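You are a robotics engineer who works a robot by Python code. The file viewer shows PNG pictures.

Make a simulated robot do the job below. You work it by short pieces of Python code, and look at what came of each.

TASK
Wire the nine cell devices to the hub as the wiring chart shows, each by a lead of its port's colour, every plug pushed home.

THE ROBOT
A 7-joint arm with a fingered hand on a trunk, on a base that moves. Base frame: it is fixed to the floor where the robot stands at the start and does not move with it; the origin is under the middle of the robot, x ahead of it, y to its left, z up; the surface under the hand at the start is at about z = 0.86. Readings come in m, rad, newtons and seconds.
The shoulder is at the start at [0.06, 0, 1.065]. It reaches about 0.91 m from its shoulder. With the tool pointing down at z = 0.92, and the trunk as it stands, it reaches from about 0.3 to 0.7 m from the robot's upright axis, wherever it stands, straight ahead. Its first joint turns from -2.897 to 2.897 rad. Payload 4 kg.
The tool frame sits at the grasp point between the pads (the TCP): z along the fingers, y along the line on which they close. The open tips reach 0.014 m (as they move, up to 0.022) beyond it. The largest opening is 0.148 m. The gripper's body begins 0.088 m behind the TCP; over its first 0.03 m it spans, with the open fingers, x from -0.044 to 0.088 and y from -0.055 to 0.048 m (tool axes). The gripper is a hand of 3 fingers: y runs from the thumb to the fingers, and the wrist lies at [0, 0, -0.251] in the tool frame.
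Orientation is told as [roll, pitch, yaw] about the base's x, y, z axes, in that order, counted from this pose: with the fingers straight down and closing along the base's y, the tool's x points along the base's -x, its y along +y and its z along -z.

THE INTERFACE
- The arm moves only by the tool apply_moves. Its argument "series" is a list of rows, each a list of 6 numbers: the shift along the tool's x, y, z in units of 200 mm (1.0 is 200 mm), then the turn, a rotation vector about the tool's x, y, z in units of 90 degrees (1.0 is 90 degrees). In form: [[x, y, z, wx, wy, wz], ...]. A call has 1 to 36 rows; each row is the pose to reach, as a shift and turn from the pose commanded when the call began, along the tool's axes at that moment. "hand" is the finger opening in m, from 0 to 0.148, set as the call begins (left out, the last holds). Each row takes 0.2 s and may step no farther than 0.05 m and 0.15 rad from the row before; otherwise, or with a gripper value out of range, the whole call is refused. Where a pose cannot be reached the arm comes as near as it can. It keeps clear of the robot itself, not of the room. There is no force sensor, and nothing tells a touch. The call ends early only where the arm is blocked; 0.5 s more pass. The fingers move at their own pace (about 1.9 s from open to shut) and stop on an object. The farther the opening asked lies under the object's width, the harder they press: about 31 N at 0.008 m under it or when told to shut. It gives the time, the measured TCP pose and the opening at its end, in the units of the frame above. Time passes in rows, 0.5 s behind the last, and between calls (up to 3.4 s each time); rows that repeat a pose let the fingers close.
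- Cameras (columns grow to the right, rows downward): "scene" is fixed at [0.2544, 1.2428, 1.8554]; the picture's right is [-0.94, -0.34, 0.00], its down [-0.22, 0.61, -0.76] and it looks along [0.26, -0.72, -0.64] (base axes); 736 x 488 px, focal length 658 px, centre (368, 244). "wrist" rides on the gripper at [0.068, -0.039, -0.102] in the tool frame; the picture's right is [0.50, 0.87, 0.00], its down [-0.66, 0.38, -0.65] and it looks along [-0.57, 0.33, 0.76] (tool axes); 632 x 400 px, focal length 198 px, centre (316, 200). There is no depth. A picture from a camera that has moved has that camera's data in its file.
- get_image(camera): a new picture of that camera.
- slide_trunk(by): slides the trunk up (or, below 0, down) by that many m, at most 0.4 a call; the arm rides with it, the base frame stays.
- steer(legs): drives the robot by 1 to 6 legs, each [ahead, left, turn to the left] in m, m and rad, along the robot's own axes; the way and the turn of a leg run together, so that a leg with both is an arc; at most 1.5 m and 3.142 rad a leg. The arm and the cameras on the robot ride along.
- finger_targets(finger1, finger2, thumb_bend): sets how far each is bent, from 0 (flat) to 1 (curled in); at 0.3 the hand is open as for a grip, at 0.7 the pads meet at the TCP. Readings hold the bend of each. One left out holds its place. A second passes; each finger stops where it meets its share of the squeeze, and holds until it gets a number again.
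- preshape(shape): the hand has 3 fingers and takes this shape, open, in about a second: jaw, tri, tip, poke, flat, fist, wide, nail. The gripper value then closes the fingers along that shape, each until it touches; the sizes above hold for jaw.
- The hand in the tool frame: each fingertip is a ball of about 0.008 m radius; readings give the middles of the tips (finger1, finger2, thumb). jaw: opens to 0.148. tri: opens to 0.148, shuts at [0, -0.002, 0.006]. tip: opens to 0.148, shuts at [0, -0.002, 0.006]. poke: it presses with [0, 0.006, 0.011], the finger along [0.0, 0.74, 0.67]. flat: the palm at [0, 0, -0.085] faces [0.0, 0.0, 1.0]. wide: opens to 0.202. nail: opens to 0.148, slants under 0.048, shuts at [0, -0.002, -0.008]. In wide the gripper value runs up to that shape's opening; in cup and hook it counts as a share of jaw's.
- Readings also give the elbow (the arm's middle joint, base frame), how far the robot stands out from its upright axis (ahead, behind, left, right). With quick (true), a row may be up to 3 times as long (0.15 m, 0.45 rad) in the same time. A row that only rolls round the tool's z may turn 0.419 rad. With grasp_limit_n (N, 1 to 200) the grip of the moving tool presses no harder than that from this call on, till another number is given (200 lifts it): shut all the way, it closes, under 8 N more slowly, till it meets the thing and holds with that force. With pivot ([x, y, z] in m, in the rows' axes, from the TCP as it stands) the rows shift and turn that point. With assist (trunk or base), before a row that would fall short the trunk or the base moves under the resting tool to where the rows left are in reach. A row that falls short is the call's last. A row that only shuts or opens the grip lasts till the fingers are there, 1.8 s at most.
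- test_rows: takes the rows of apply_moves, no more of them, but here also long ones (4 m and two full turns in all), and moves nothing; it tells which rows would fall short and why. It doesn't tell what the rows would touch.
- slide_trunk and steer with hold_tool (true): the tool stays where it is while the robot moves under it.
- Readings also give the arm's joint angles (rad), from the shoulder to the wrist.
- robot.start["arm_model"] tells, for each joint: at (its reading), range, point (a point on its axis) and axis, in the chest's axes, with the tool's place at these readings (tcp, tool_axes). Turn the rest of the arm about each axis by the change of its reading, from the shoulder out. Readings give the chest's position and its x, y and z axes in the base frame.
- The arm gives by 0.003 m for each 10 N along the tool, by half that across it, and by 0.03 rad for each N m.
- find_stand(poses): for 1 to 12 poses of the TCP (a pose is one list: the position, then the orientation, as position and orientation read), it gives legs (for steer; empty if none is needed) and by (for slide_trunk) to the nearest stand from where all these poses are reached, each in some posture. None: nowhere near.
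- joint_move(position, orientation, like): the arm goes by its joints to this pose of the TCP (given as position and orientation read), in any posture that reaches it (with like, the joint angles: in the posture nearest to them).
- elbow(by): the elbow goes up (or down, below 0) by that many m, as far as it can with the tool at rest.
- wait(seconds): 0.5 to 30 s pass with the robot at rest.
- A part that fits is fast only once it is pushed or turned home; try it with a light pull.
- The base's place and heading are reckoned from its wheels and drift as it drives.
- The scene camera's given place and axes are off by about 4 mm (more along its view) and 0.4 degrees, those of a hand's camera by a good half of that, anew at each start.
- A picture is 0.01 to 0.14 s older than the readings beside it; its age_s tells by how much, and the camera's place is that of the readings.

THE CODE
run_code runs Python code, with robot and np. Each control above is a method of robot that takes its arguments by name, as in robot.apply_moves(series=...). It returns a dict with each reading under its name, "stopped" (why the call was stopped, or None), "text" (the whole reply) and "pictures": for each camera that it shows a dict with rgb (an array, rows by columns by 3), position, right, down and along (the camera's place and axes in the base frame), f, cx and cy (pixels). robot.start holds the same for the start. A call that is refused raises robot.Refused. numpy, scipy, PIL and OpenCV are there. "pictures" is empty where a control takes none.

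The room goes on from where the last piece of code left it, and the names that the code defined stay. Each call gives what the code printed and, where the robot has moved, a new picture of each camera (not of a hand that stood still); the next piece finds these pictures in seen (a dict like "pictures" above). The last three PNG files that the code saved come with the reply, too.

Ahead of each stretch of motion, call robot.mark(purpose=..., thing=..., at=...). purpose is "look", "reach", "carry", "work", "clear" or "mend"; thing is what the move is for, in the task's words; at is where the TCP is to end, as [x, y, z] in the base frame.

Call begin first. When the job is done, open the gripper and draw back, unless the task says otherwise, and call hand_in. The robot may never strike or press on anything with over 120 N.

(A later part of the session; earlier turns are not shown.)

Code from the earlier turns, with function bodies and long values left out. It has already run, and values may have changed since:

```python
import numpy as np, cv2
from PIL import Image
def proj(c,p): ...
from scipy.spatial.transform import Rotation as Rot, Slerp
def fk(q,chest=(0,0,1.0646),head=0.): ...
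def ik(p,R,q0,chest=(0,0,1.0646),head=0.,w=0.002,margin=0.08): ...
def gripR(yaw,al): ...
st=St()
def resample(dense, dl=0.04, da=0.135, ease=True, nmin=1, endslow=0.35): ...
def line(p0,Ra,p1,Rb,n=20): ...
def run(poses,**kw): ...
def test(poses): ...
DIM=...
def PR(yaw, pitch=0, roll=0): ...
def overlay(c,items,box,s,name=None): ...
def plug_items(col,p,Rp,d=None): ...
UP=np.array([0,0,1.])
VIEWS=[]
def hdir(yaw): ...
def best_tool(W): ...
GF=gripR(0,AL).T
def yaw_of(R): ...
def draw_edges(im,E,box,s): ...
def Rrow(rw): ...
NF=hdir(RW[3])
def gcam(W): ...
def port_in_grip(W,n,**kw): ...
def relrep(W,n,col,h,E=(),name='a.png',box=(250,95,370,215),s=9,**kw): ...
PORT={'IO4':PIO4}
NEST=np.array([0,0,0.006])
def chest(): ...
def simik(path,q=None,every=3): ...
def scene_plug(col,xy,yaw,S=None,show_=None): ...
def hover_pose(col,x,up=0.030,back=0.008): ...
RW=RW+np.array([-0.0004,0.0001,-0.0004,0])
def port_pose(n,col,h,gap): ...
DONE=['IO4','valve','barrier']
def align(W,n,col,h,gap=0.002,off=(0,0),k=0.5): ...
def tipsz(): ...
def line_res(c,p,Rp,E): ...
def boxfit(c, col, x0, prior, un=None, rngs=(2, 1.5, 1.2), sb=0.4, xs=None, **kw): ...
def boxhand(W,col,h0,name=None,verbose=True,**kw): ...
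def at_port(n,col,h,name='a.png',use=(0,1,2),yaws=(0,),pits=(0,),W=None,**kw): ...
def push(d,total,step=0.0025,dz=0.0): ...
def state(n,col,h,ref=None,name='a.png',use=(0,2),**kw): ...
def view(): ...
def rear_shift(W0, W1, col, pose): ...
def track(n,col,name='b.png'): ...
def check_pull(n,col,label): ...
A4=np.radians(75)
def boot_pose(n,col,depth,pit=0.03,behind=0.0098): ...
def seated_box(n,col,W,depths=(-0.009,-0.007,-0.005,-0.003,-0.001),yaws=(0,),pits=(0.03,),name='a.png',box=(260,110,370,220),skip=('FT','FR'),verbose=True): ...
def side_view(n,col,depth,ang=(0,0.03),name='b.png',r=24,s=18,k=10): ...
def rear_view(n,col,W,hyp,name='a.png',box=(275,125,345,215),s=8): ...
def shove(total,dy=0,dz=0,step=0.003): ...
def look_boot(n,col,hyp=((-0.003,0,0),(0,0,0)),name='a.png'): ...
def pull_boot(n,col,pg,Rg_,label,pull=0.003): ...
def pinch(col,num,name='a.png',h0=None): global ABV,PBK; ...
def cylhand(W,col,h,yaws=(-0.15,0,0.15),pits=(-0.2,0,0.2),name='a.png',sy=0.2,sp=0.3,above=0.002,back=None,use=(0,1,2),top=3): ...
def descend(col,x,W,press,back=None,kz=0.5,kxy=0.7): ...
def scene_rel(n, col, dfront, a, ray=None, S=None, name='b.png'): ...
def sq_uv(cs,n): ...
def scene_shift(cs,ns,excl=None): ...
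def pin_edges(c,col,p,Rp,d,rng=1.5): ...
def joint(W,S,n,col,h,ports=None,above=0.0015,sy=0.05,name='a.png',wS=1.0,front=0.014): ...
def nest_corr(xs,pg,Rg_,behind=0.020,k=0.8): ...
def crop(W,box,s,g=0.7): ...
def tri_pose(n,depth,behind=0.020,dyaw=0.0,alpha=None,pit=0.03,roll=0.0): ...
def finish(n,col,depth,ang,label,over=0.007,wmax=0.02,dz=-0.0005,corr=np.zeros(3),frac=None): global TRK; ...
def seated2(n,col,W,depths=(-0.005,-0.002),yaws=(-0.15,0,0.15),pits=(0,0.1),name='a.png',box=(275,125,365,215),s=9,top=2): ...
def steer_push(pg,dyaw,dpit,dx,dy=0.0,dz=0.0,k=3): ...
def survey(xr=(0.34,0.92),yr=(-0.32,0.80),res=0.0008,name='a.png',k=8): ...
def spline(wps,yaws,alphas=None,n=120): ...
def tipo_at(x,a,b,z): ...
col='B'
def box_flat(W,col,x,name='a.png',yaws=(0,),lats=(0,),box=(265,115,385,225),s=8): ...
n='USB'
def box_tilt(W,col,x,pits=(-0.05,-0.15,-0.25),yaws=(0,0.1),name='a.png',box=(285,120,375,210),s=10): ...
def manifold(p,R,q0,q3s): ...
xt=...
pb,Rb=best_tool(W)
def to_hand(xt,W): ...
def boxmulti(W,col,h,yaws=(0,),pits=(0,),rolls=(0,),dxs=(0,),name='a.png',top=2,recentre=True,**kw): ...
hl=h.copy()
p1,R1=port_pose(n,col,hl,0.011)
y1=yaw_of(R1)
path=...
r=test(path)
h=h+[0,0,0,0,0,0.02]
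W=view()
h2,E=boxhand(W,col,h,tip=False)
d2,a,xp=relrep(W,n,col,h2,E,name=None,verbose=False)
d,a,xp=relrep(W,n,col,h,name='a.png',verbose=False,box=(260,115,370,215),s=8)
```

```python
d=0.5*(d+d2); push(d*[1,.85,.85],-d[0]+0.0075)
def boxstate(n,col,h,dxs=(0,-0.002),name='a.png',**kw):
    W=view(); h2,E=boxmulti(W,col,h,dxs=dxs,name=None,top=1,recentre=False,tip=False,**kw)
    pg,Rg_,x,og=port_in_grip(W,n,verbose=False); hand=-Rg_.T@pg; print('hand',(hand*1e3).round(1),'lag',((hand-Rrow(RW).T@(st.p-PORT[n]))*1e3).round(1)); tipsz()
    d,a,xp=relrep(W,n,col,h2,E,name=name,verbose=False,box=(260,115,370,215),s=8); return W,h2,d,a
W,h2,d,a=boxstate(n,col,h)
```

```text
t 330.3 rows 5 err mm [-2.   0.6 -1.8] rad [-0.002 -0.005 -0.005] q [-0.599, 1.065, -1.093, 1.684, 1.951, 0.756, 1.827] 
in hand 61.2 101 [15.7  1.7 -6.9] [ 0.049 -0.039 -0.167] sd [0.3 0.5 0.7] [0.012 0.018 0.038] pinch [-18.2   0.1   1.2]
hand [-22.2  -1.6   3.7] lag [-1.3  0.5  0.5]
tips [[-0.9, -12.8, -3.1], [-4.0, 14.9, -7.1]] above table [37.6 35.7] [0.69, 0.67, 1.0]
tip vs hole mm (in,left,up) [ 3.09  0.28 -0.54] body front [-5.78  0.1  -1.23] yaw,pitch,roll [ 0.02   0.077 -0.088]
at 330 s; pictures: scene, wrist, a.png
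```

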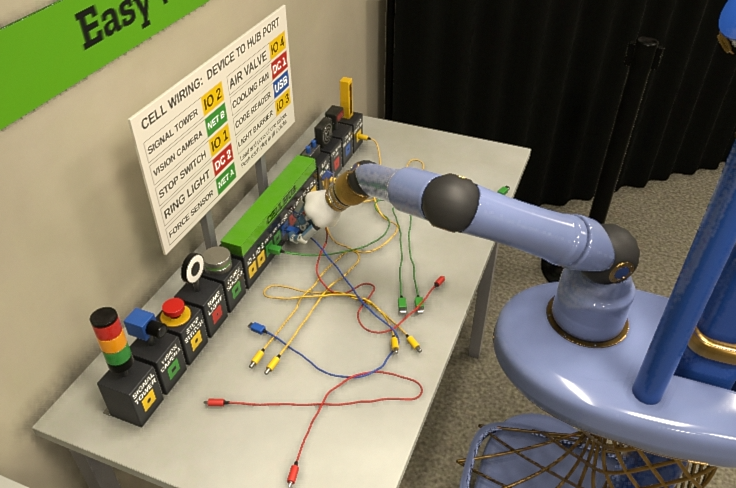

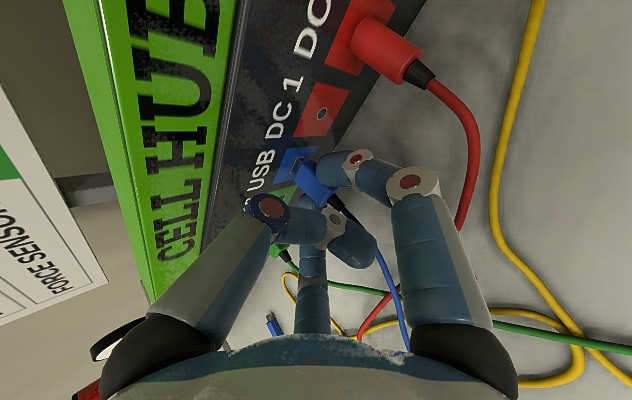

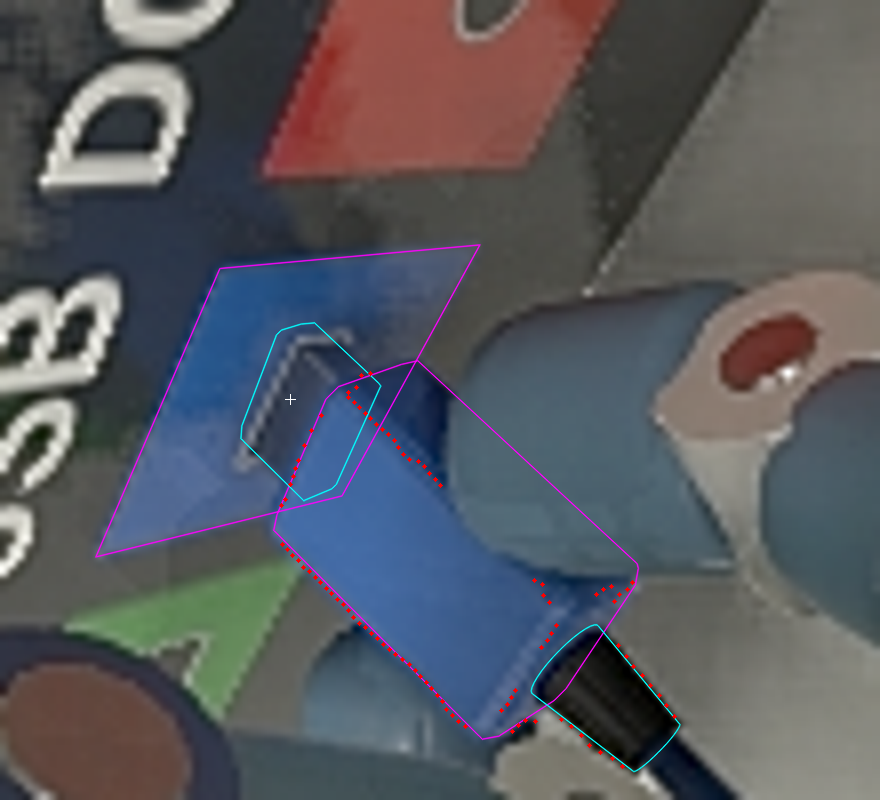

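```python
run([(st.p+Rrow(RW)@np.array(q),st.R) for q in([0.0012,0,0.0015],[0.0032,0,0.0025])])
W,h2,d,a=boxstate(n,col,h2); xs,pg,Rg_=seated2(n,col,W,depths=(-0.006,-0.004),yaws=(0,),pits=(0.03,),top=2,name=None)
```

```text
t 331.2 rows 2 err mm [-2.8 -1.7  1.2] rad [-0.002 -0.003 -0.002] q [-0.595, 1.059, -1.094, 1.672, 1.932, 0.756, 1.845] 
in hand 80.8 115 [13.7  1.4 -9.4] [ 0.068 -0.153 -0.158] sd [0.3 0.4 0.7] [0.01  0.015 0.024] pinch [-17.9   0.2   0.2]
hand [-20.2  -1.9   7.8] lag [-2.5  0.2  2.1]
tips [[-2.3, -13.5, -5.2], [-5.6, 14.2, -7.7]] above table [40.9 40.4] [0.68, 0.67, 1.0]
tip vs hole mm (in,left,up) [ 3.44  0.15 -0.19] body front [-5.44 -0.28  0.13] yaw,pitch,roll [ 0.048 -0.035 -0.083]
USB front -5.7 yaw,pitch [ 0.082 -0.079] sd 0.4 [0.027 0.037] n 63 score 52.6
USB front -5.7 yaw,pitch [ 0.081 -0.077] sd 0.4 [0.027 0.037] n 64 score 52.6
at 331 s; pictures: scene, wrist, a.png
```

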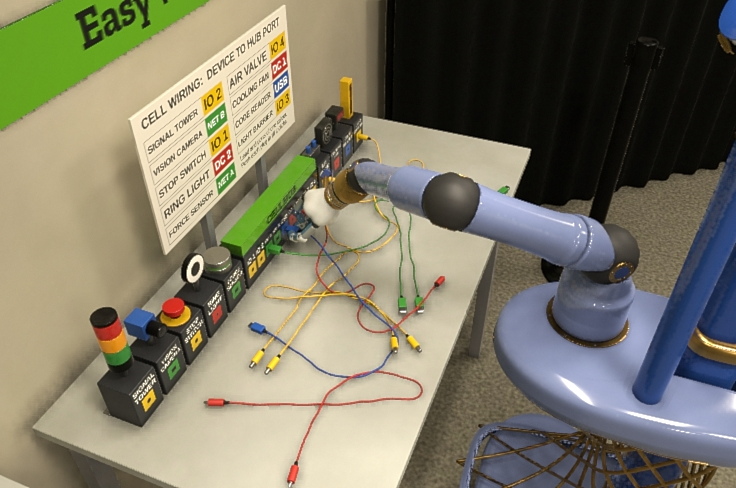

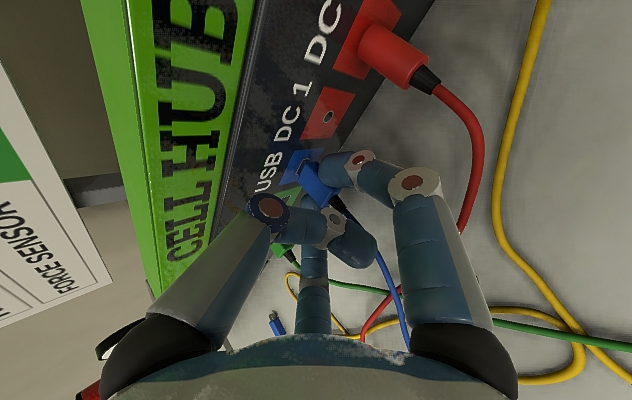

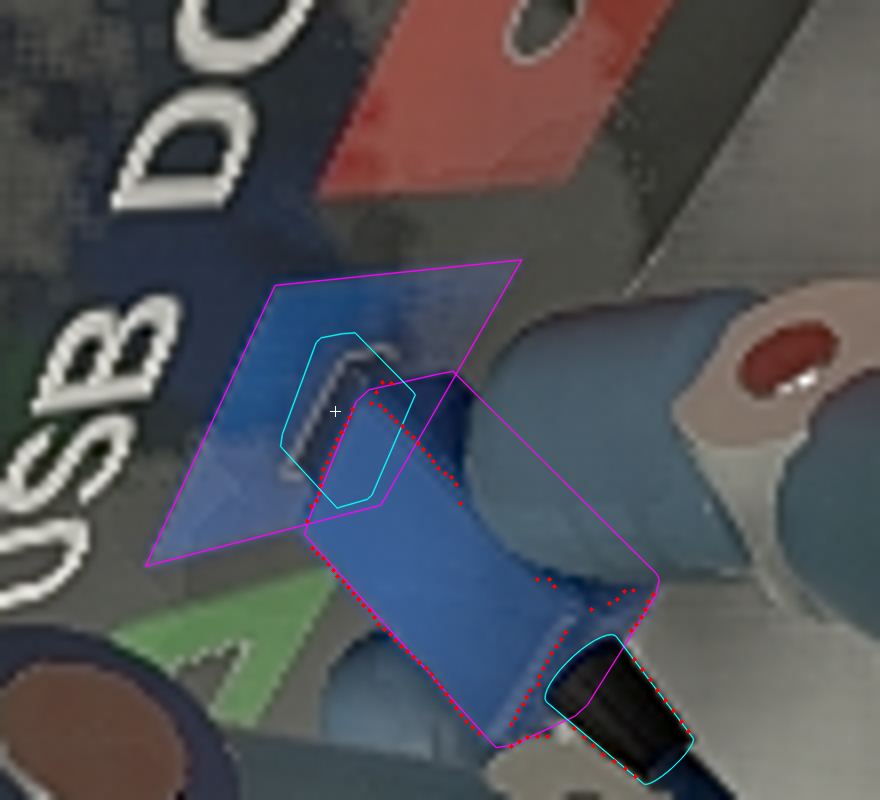

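```python
run([(st.p+Rrow(RW)@np.array([0.0024,0.0012,0]),st.R)])
W,h2,d,a=boxstate(n,col,h2,name=None)
if d[0]>0.003:
    st.last=robot.finger_targets(finger1=0.622,finger2=0.622); tipsz()
    W=view(); xs,pg,Rg_=seated2(n,col,W,depths=(-0.006,-0.004),yaws=(0,),pits=(0.03,0.12),top=2,box=(275,130,375,220))
```

```text
t 331.8 rows 1 err mm [-2.3 -1.6  0.6] rad [-0.001 -0.002 -0.003] q [-0.592, 1.063, -1.091, 1.66, 1.927, 0.75, 1.855] 
in hand 62.7 119 [13.2  1.  -7.9] [ 0.109 -0.159 -0.14 ] sd [0.3 0.6 1. ] [0.011 0.016 0.025] pinch [-17.4   0.8  -1.4]
hand [-16.9  -1.2   6.9] lag [-1.6 -0.2  1.2]
tips [[-2.3, -13.5, -5.2], [-6.1, 12.8, -7.9]] above table [40.2 39.4] [0.68, 0.67, 1.0]
tip vs hole mm (in,left,up) [6.01 0.74 0.35] body front [-2.85 -0.04  0.69] yaw,pitch,roll [ 0.087 -0.038 -0.07 ]
tips [[-5.5, -20.0, -10.4], [-5.2, 20.3, -12.0]] above table [33.1 35. ] [0.62, 0.62, 1.0]
USB front -1.7 yaw,pitch [-0.029  0.005] sd 0.2 [0.027 0.035] n 88 score 60.4
USB front -2.2 yaw,pitch [-0.033  0.012] sd 0.3 [0.025 0.033] n 87 score 59.5
at 333 s; pictures: scene, wrist, a.png
```

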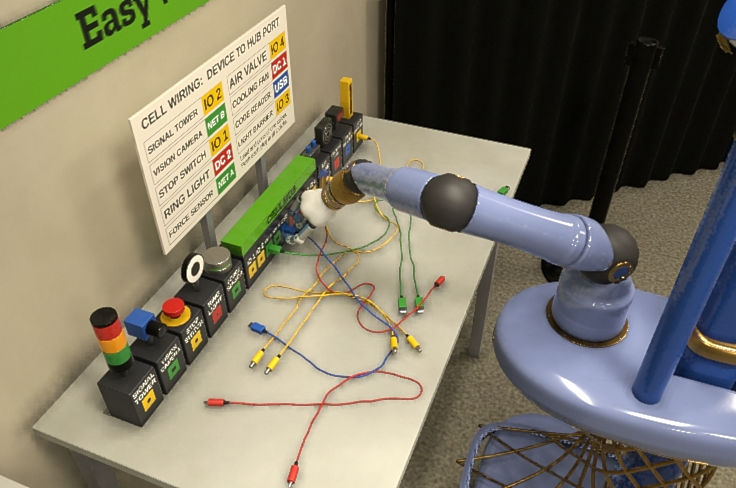

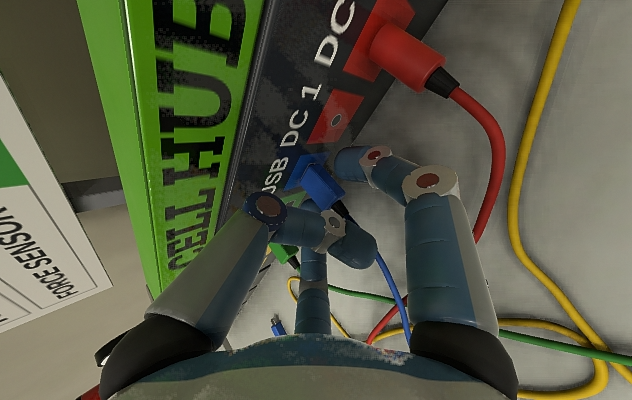

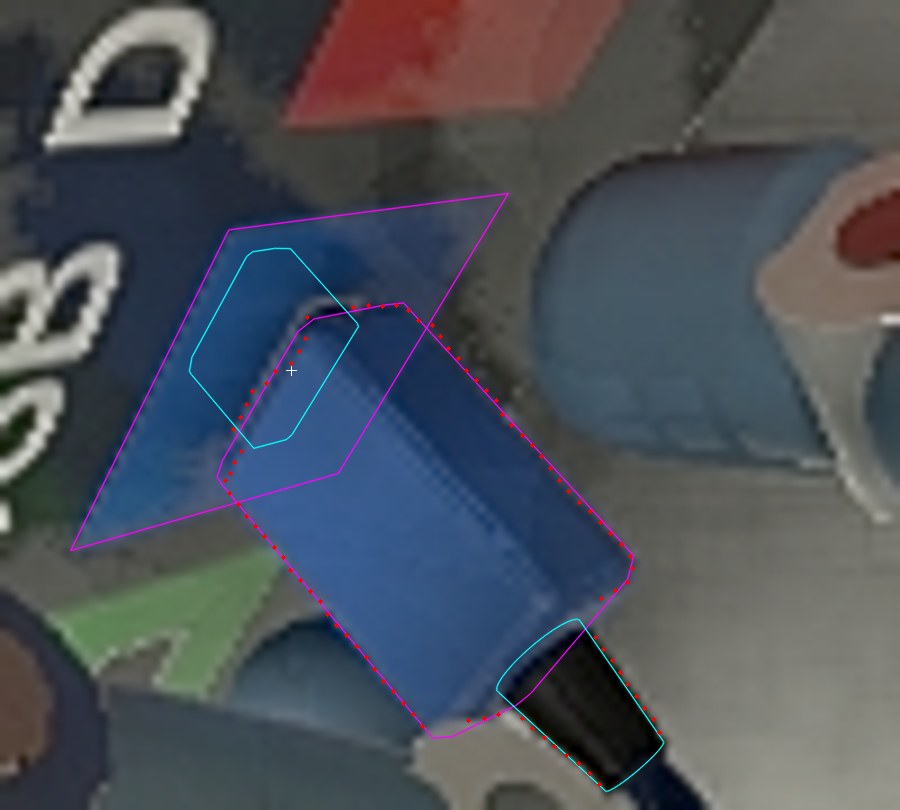

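```python
def to_boot(n,col,depth,pg,pit=0.02,hand=0.03,dyaw=0.0,dry=False,comp=np.zeros(3)):
    G=st.R@GF; port=st.p+G@pg; Rr=Rrow(RW); R4=gripR(RW[3]+dyaw,A4)
    p4=port+Rr@(PR(0,pit)@np.array([depth-DIM[col]['L']-0.0098,0,0])+comp)-R4@NEST
    pa=port+Rr@np.array([-0.048,0,0.015]); pb_=port+Rr@np.array([-0.058,0,0.012]); sl=Slerp([0,1],Rot.from_matrix([st.R,R4]))
    path=[(0.5*(st.p+pa),st.R),(pa,sl(0.08).as_matrix())]
    for t in(0.26,0.46,0.66,0.86): path.append((pa+(pb_-pa)*t,sl(t).as_matrix()))
    path+=[(0.55*pb_+0.45*p4-0.002*NF,R4),(0.1*pb_+0.9*p4-0.001*NF,R4),(p4,R4)]
    r=test(path+[(p4+0.015*NF,R4)])
    if dry or 'every row is in reach' not in r['text']: simik(path,every=2); return
    return run(path,hand=hand)
dep=-0.0025
if to_boot(n,col,dep,pg) is not None:
    W,pg,Rg_=look_boot(n,col,hyp=((-0.0025,0,0.01),)); nest=Rg_.T@(GF.T@NEST-pg); print('nest',(nest*1e3).round(1))
```

```text
every row is in reach
fingertips at the last pose, as now bent (base frame): [[0.808, 0.175, 0.891], [0.81, 0.215, 0.89], [0.762, 0.196, 0.886]]
t 336.6 rows 9 err mm [1.1 1.1 0.9] rad [ 0.001  0.002 -0.003] q [0.885, 1.208, 0.983, 2.019, -0.017, -0.976, 2.21] 
tips vs port [[-42.7, -20.0, -9.3], [-42.4, 20.3, -10.1], [-34.3, 0.6, 23.2]] [0.62, 0.62, 0.61] 0.031
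hand [-45.6   0.    2.6] lag [1.5 1.  2.2]
nest [-39.8  -0.    1.1]
at 337 s; pictures: scene, wrist, a.png
```

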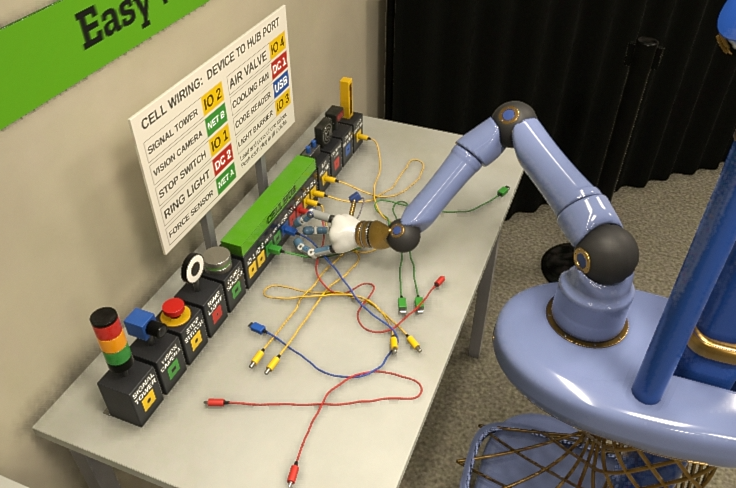

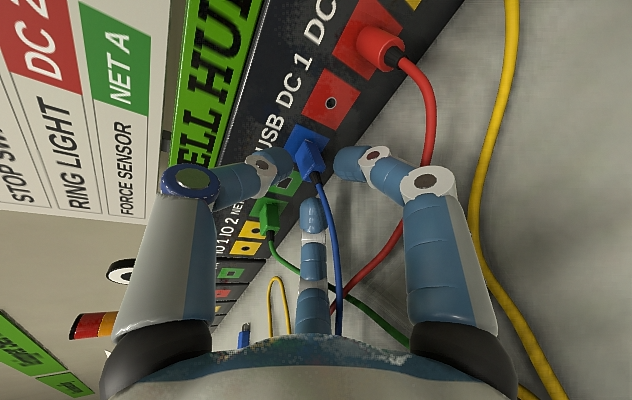

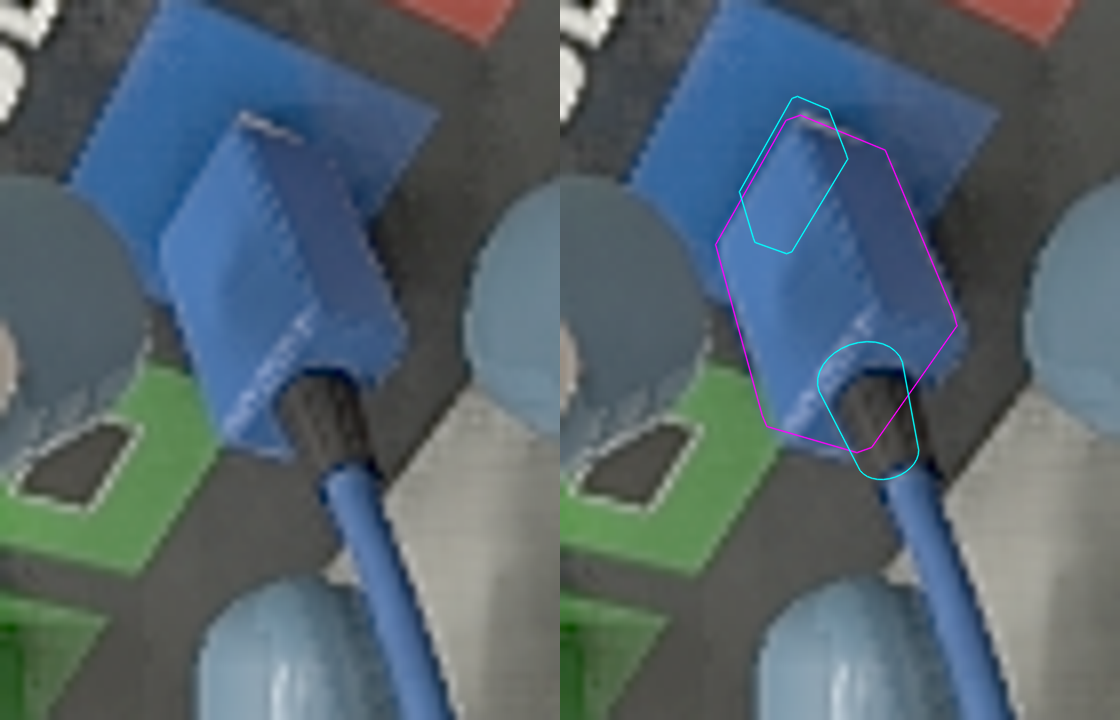

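```python
robot.mark(purpose='work',thing='push the plug home in USB',at=(st.p+NF*0.005).tolist())
run([(st.p,st.R)],hand=0.0); shove(0.0125,0,-0.0012)
W,pg,Rg_=look_boot(n,col,hyp=((-0.0025,0,0),(0,0,0)))
```

```text
t 338.3 rows 1 err mm [0.3 1.  1.5] rad [ 0.001  0.002 -0.001] q [0.885, 1.206, 0.983, 2.023, -0.016, -0.976, 2.208] 
t 339.8 rows 5 err mm [-8.   2.2  1.2] rad [ 0.005 -0.     0.002] q [0.88, 1.218, 0.983, 1.997, -0.021, -0.956, 2.21] 
tips vs port [[-36.8, -8.5, -4.4], [-37.5, 8.7, -3.9], [-37.6, 1.1, 2.8]] [0.69, 0.7, 0.71] 0.0
hand [-42.    1.1   1.1] lag [-7.4  2.   1.9]
at 340 s; pictures: scene, wrist, a.png
```

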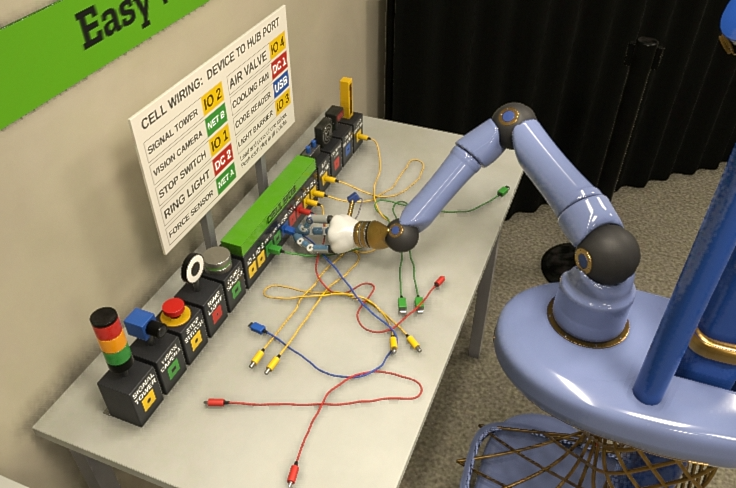

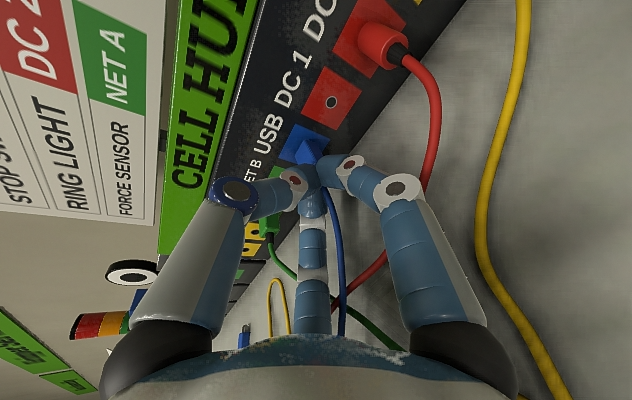

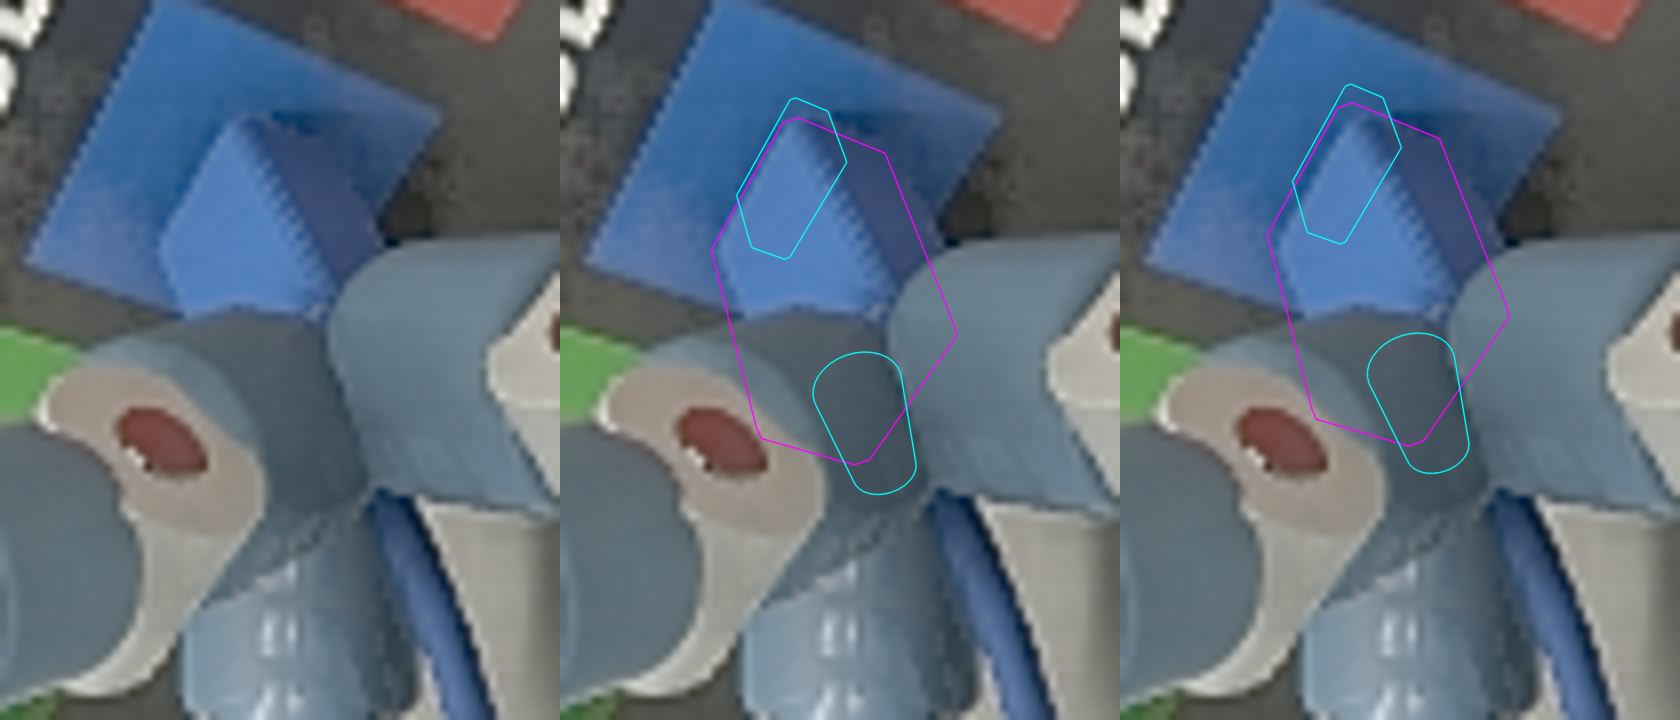

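```python
for V in VIEWS:
    if 212<V['read']['t']<214:
        pg_,Rg2,_,_=port_in_grip(V,'NETA',verbose=False); print('NETA ref',V['read']['t'],((np.array(V['read']['fingertips'])@GF-pg_)@Rg2*1e3).round(1).tolist())
run([(st.p+Rrow(RW)@np.array(q),st.R) for q in([0,-0.0003,0.0018],[0.001,-0.0006,0.0035])])
W,pg,Rg_=look_boot(n,col,hyp=((-0.0025,0,0),(0,0,0)))
```

```text
NETA ref 212.7 [[-37.9, -7.8, -0.8], [-38.0, 5.8, -3.0], [-34.6, -1.4, 9.1]]
t 340.4 rows 2 err mm [-8.8  2.3  1.7] rad [0.005 0.004 0.001] q [0.88, 1.208, 0.986, 1.997, -0.009, -0.949, 2.208] 
tips vs port [[-35.6, -8.1, -1.8], [-36.5, 8.8, -2.7], [-37.1, 0.8, 6.1]] [0.69, 0.69, 0.71] 0.0001
hand [-41.5   0.9   4.3] lag [-7.9  2.4  1.6]
at 340 s; pictures: scene, wrist, a.png
```

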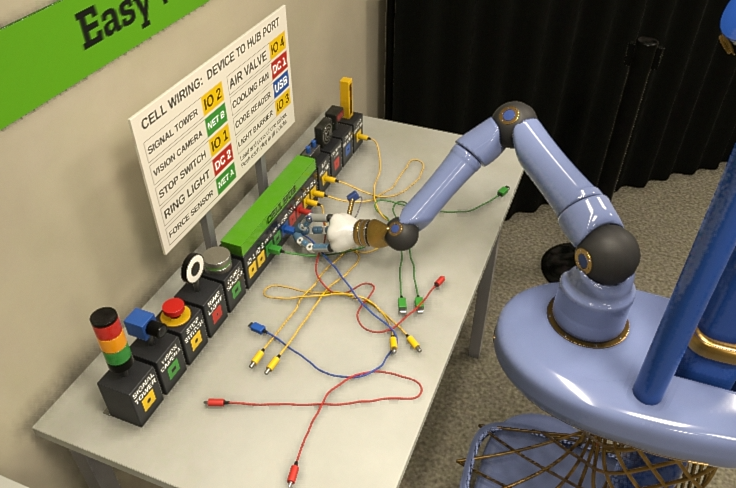

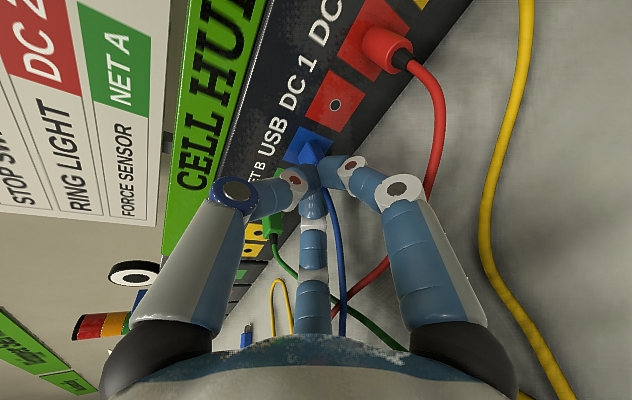

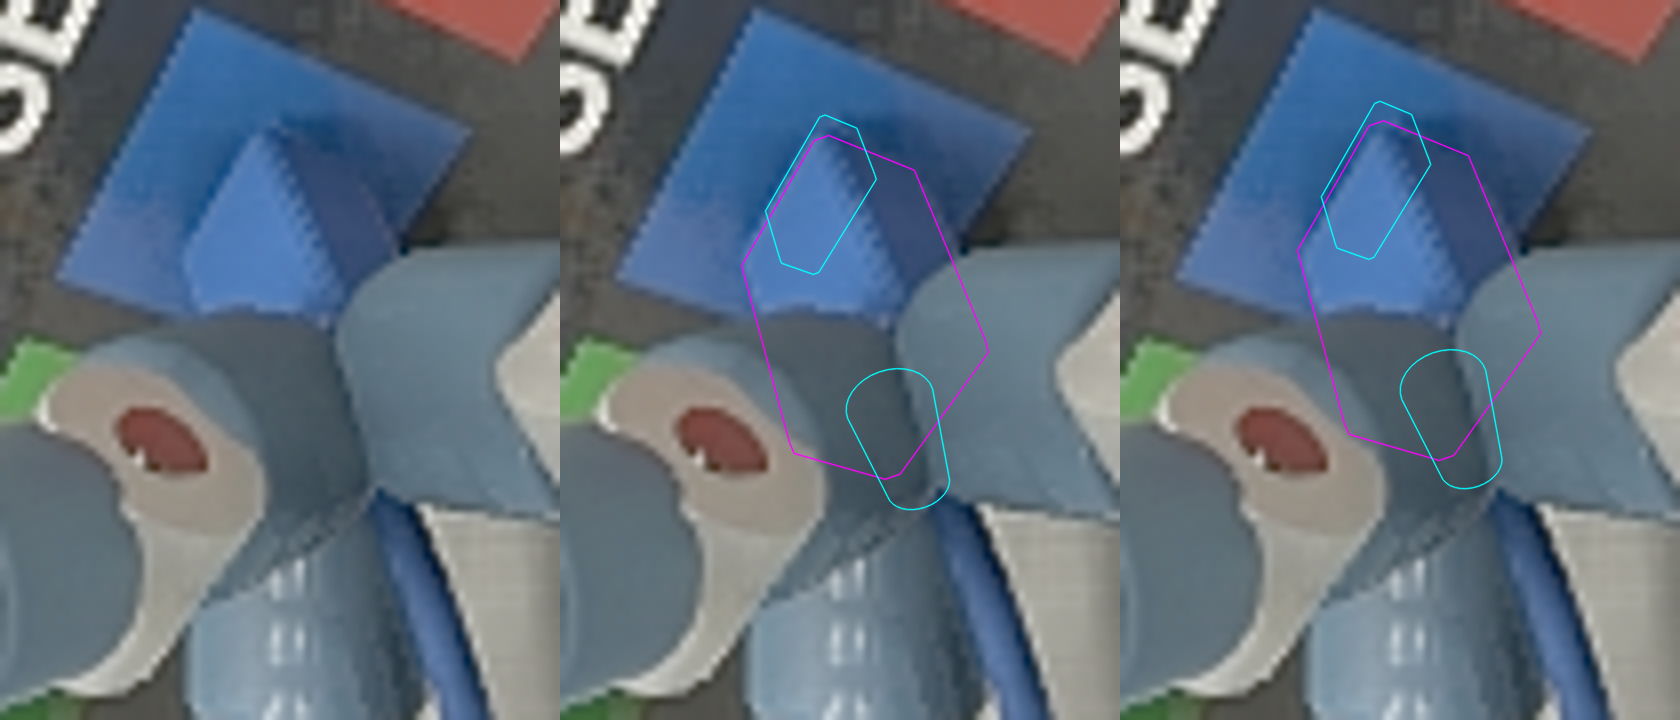

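```python
def front_track(Wa,Wb,n,col,depth=-0.001):
    # shift of the plug's front edges relative to the port between two views, along the port's axis (mm)
    out=[]
    for V in(Wa,Wb):
        pg,Rg_,_,_=port_in_grip(V,n,verbose=False); c=gcam(V); d=DIM[col]
        ys=np.linspace(-0.35,0.35,9)*d['w']; xs_=np.arange(-0.008,0.0051,0.0001)
        P=np.array([[[x_,y_,d['h']/2-0.0003] for x_ in xs_] for y_ in ys]); uv=proj(c,pg+P@Rg_.T).astype(np.float32)
        im=cv2.remap(c['rgb'].astype(np.float32),uv[...,0]-0.5,uv[...,1]-0.5,cv2.INTER_CUBIC).mean(0).sum(1); g=abs(im[8:]-im[:-8]); xm=xs_[4:-4]
        k=(g*np.exp(-0.5*((xm-depth)/0.003)**2)).argmax(); w=np.clip(g-0.5*g[k],0,None)*(abs(xm-xm[k])<0.0015); out.append(round(float((w@xm)/w.sum()*1e3),2))
    return out
Wa=W; shove(0.0035,-0.0005,0.0005)
W,pg,Rg_=look_boot(n,col,hyp=((-0.0012,0,0),(0,0,0))); print(front_track(Wa,W,n,col),[front_track(V,V,n,col)[0] for V in VIEWS[-6:]])
```

```text
t 341.0 rows 2 err mm [-11.7   1.9   1. ] rad [0.005 0.006 0.003] q [0.88, 1.206, 0.988, 1.995, -0.005, -0.942, 2.206] 
tips vs port [[-36.8, -7.8, -1.8], [-36.1, 8.6, -1.8], [-36.7, 0.7, 7.0]] [0.69, 0.69, 0.71] 0.0004
hand [-41.1   0.7   5.3] lag [-11.    2.8   2.1]
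[-1.55, -1.07] [-1.45, -1.4, -3.56, -3.22, -1.55, -1.07]
at 341 s; pictures: scene, wrist, a.png
```

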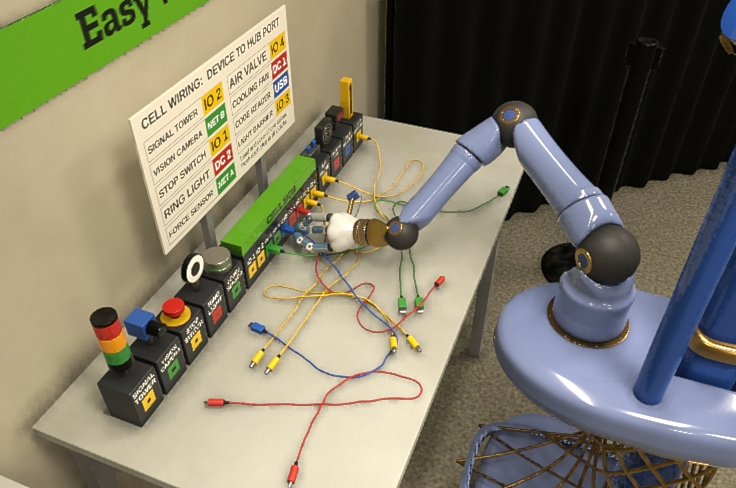

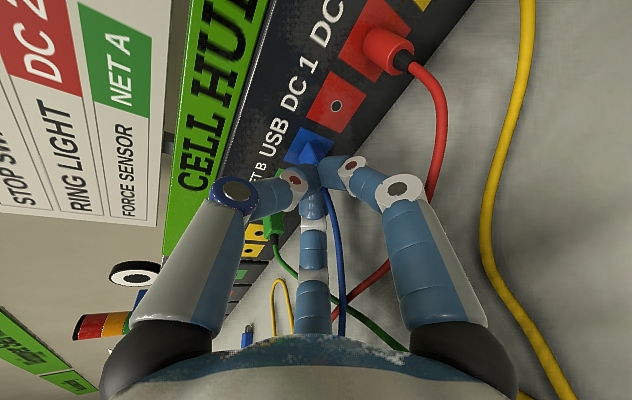

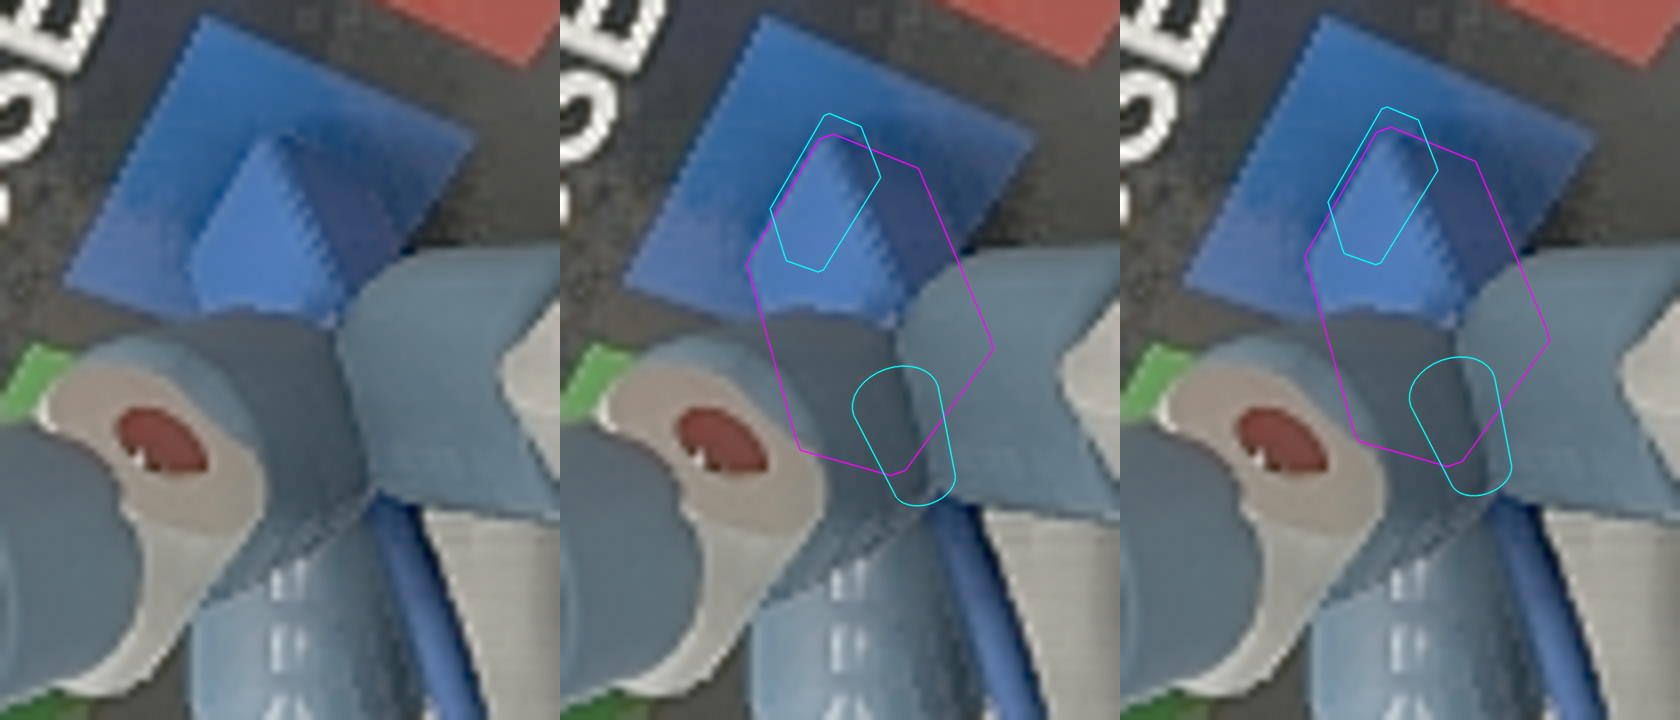

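```python
Wa=W; W,pg,Rg_=pull_boot(n,col,pg,Rg_,'USB',0.0055); print(front_track(Wa,W,n,col))
S=survey((0.36,0.88),(-0.25,0.82),0.0007,'b.png')
```

```text
t 341.9 rows 2 err mm [2.2 0.2 1.2] rad [ 0.006 -0.005 -0.   ] q [0.892, 1.208, 0.991, 2.016, -0.021, -0.967, 2.21] 
tips vs port [[-39.5, -9.0, -0.2], [-36.8, 7.5, 1.4], [-37.5, -0.1, 7.9]] [0.69, 0.7, 0.7] 0.0003
hand [-43.4  -0.    5.6] lag [3.2 0.7 1.3]
[-1.07, -0.66]
at 342 s; pictures: scene, wrist, a.png, b.png
```

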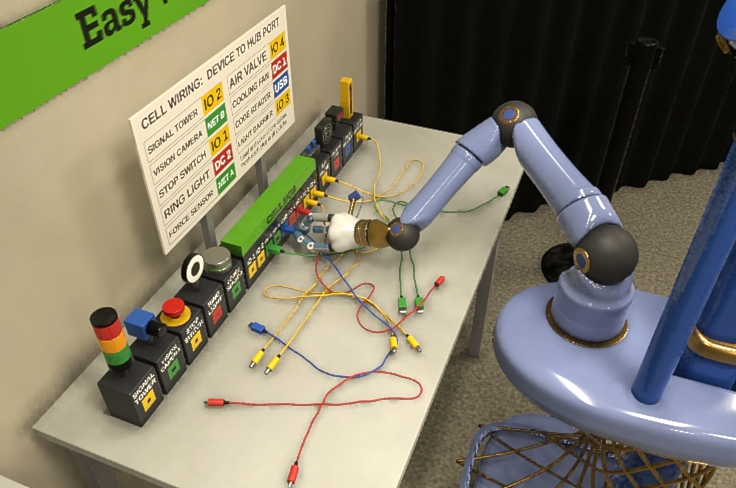

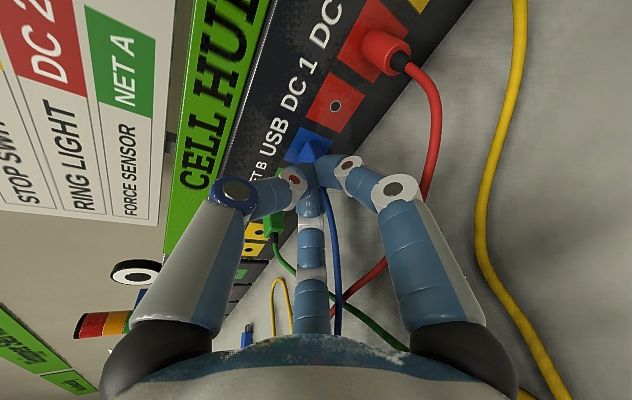

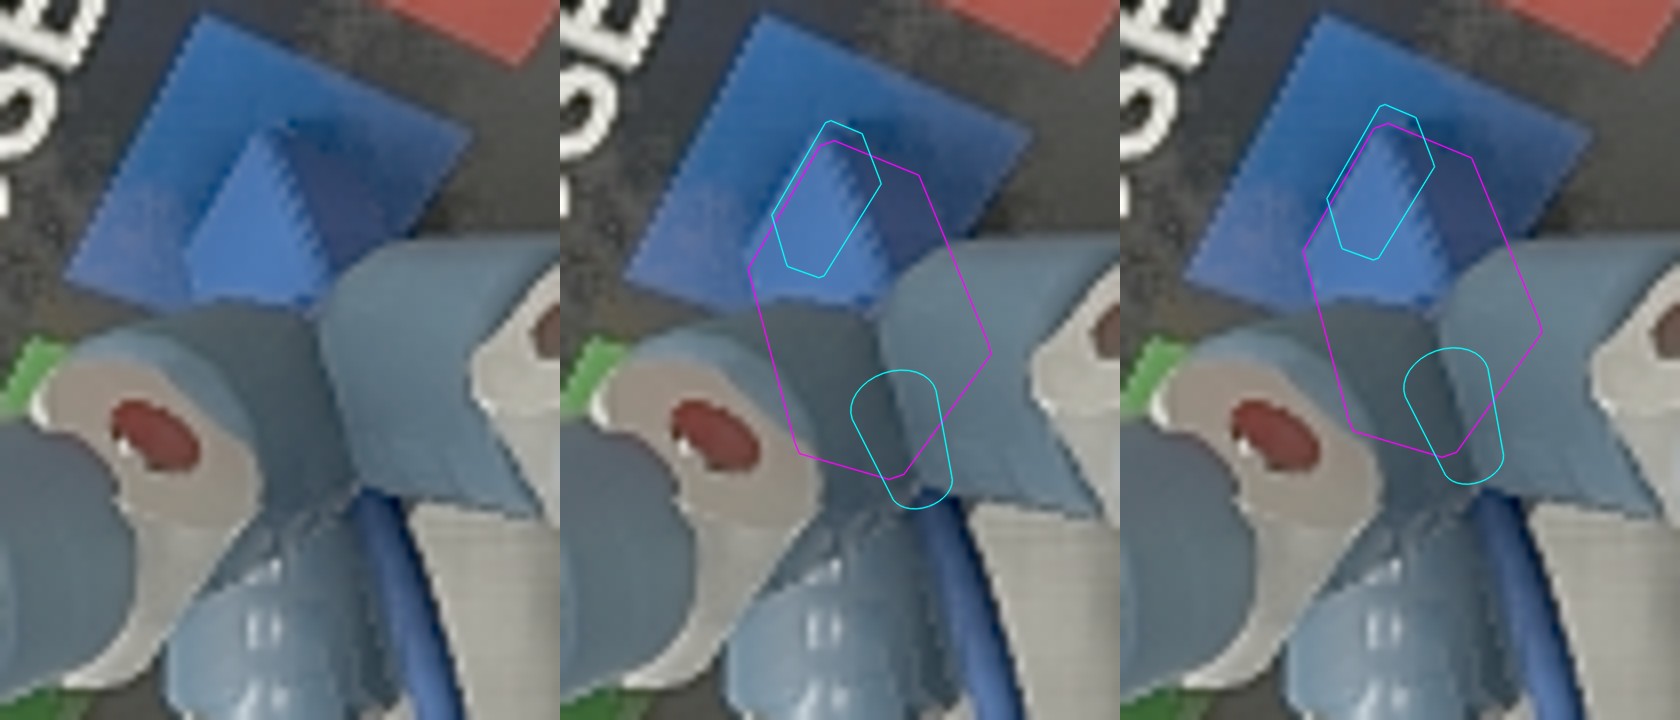

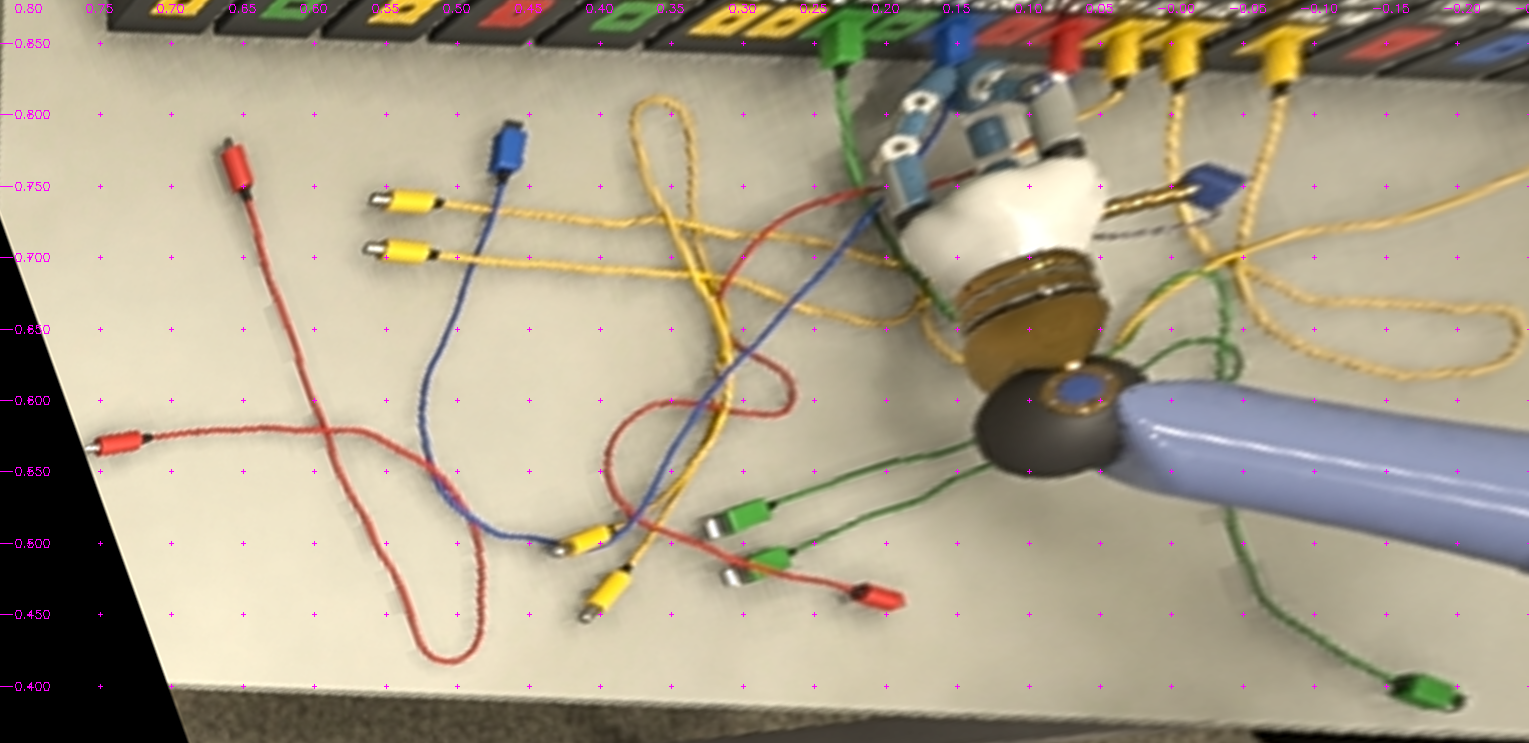

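```python
DONE.append('USB'); col='G'
x=scene_plug('G',(0.395,-0.185),4.4,S=S,show_='a.png')+[0.001,0.002,0]
ph,Rh=hover_pose(col,x,up=0.034,back=0.014); pj=ph+[0,0,0.05]-0.02*hdir(x[2]); ch,hd=chest()
qg,e=ik(pj,Rh,np.array([0.9,0.5,0.0,2.0,-1.0,0.7,-1.7]),ch,hd); print(qg.round(2),e)
pa=st.p-0.022*NF; Ru=gripR(RW[3],np.radians(55)); pu=np.array([0.725,0.17,1.0])
qu=simik(resample(line(st.p,st.R,pu,Ru)),every=10)
for t in np.linspace(0,1,11):
    p_,R_,_=fk(qu+(qg-qu)*t,ch,hd); print(round(t,1),p_.round(3),R_[:,2].round(2),round(yaw_of(R_),2))
```

```text
scene plug [ 0.3932 -0.1829  4.511 ] 0.216
[ 0.7   0.26  0.06  2.18 -1.13  0.71 -1.11] 2.8746357671014045e-05
0 [ 0.92  1.12  1.01  2.07  0.09 -0.91  2.19] 0.0
4 [ 1.02  0.54  1.02  2.13  0.68 -0.37  2.1 ] 0.0
0.0 [0.725 0.17  1.   ] [ 0.82 -0.03 -0.57] -0.04
0.1 [0.716 0.169 0.984] [ 0.79  0.02 -0.61] 0.4
0.2 [0.699 0.162 0.964] [ 0.74  0.05 -0.67] 0.76
0.3 [0.676 0.148 0.943] [ 0.67  0.06 -0.74] 1.09
0.4 [0.646 0.126 0.924] [ 0.58  0.03 -0.81] 1.46
0.5 [0.612 0.095 0.908] [ 0.47 -0.03 -0.88] 2.05
0.6 [0.573 0.057 0.899] [ 0.35 -0.12 -0.93] 2.94
0.7 [0.532 0.013 0.899] [ 0.23 -0.23 -0.95] -2.69
0.8 [ 0.489 -0.035  0.909] [ 0.1  -0.36 -0.93] -2.32
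0.9 [ 0.446 -0.084  0.931] [-0.02 -0.5  -0.87] -2.04
1.0 [ 0.405 -0.13   0.964] [-0.13 -0.63 -0.77] -1.77
at 342 s; pictures: a.png
```

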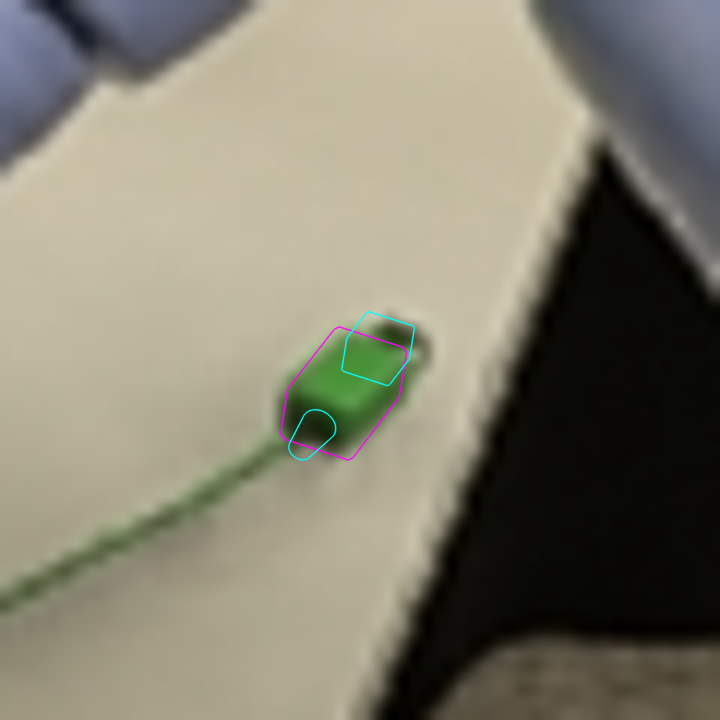

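```python
x[2]=4.35; ph,Rh=hover_pose(col,x,up=0.034,back=0.014); pj=ph+[0,0,0.065]-0.015*hdir(x[2])
qg,e=ik(pj,Rh,qg,ch,hd); print(qg.round(2))
sv=(st.p.copy(),st.R.copy()); st.p,st.R=ph-0.033*UP,Rh
hh=np.array([0.02,0,-0.006,0,0.0,0]); pf,Rf=port_pose('force','G',hh,0.012)
wp=[[0.405,-0.145,0.92],[0.43,-0.06,1.0],[0.47,0.09,1.035],[0.56,0.24,1.03],[0.64,0.38,1.0],[0.68,0.51,0.97],[0.735,0.465,0.95],[0.775,0.422,0.92],pf]
pp=resample(spline(wp,[4.3,3.75,2.9,2.15,1.75,1.55,0.7,0.05,RW[3]])); st.p,st.R=sv
print(len(pp)); qe=simik(pp,q=qg,every=4)
p4,R4=boot_pose('force','G',-0.005); simik(resample(line(pf,Rf,p4,R4)),q=qe,every=2)
```

```text
[ 0.69  0.31  0.07  2.04 -0.99  0.87 -1.13]
38
0 [ 0.67  0.49  0.01  2.07 -1.16  0.75 -0.9 ] 0.0
4 [ 0.56  0.45  0.09  1.79 -0.7   1.31 -0.84] 0.0
8 [ 0.47  0.52  0.08  1.55 -0.38  1.7  -0.46] 0.0
12 [0.4  0.56 0.05 1.45 0.   1.83 0.04] 0.0
16 [0.3  0.56 0.02 1.46 0.39 1.7  0.59] 0.0
20 [0.11 0.6  0.05 1.49 0.66 1.35 1.04] 0.0
24 [-0.15  0.69  0.08  1.43  0.77  1.01  1.35] 0.0
28 [-0.22  0.6   0.02  1.65  0.95  0.59  1.61] 0.0
32 [-0.4   0.57 -0.16  1.76  1.05  0.24  1.99] 0.0
36 [-0.88  0.86 -0.78  1.61  1.    0.29  2.76] 0.0
37 [-0.87  0.92 -0.81  1.55  0.99  0.32  2.81] 0.0
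0 [-0.86  0.9  -0.77  1.58  1.01  0.26  2.78] 0.0
2 [-1.16  1.21 -1.19  1.75  2.23  0.41  1.95] 0.0
4 [-1.3   1.57 -1.38  1.84  2.75  0.53  1.86] 0.0
6 [-1.36  1.95 -1.59  1.85  2.78  0.58  2.26] 0.0
at 342 s; pictures: none, as the robot has not moved
```

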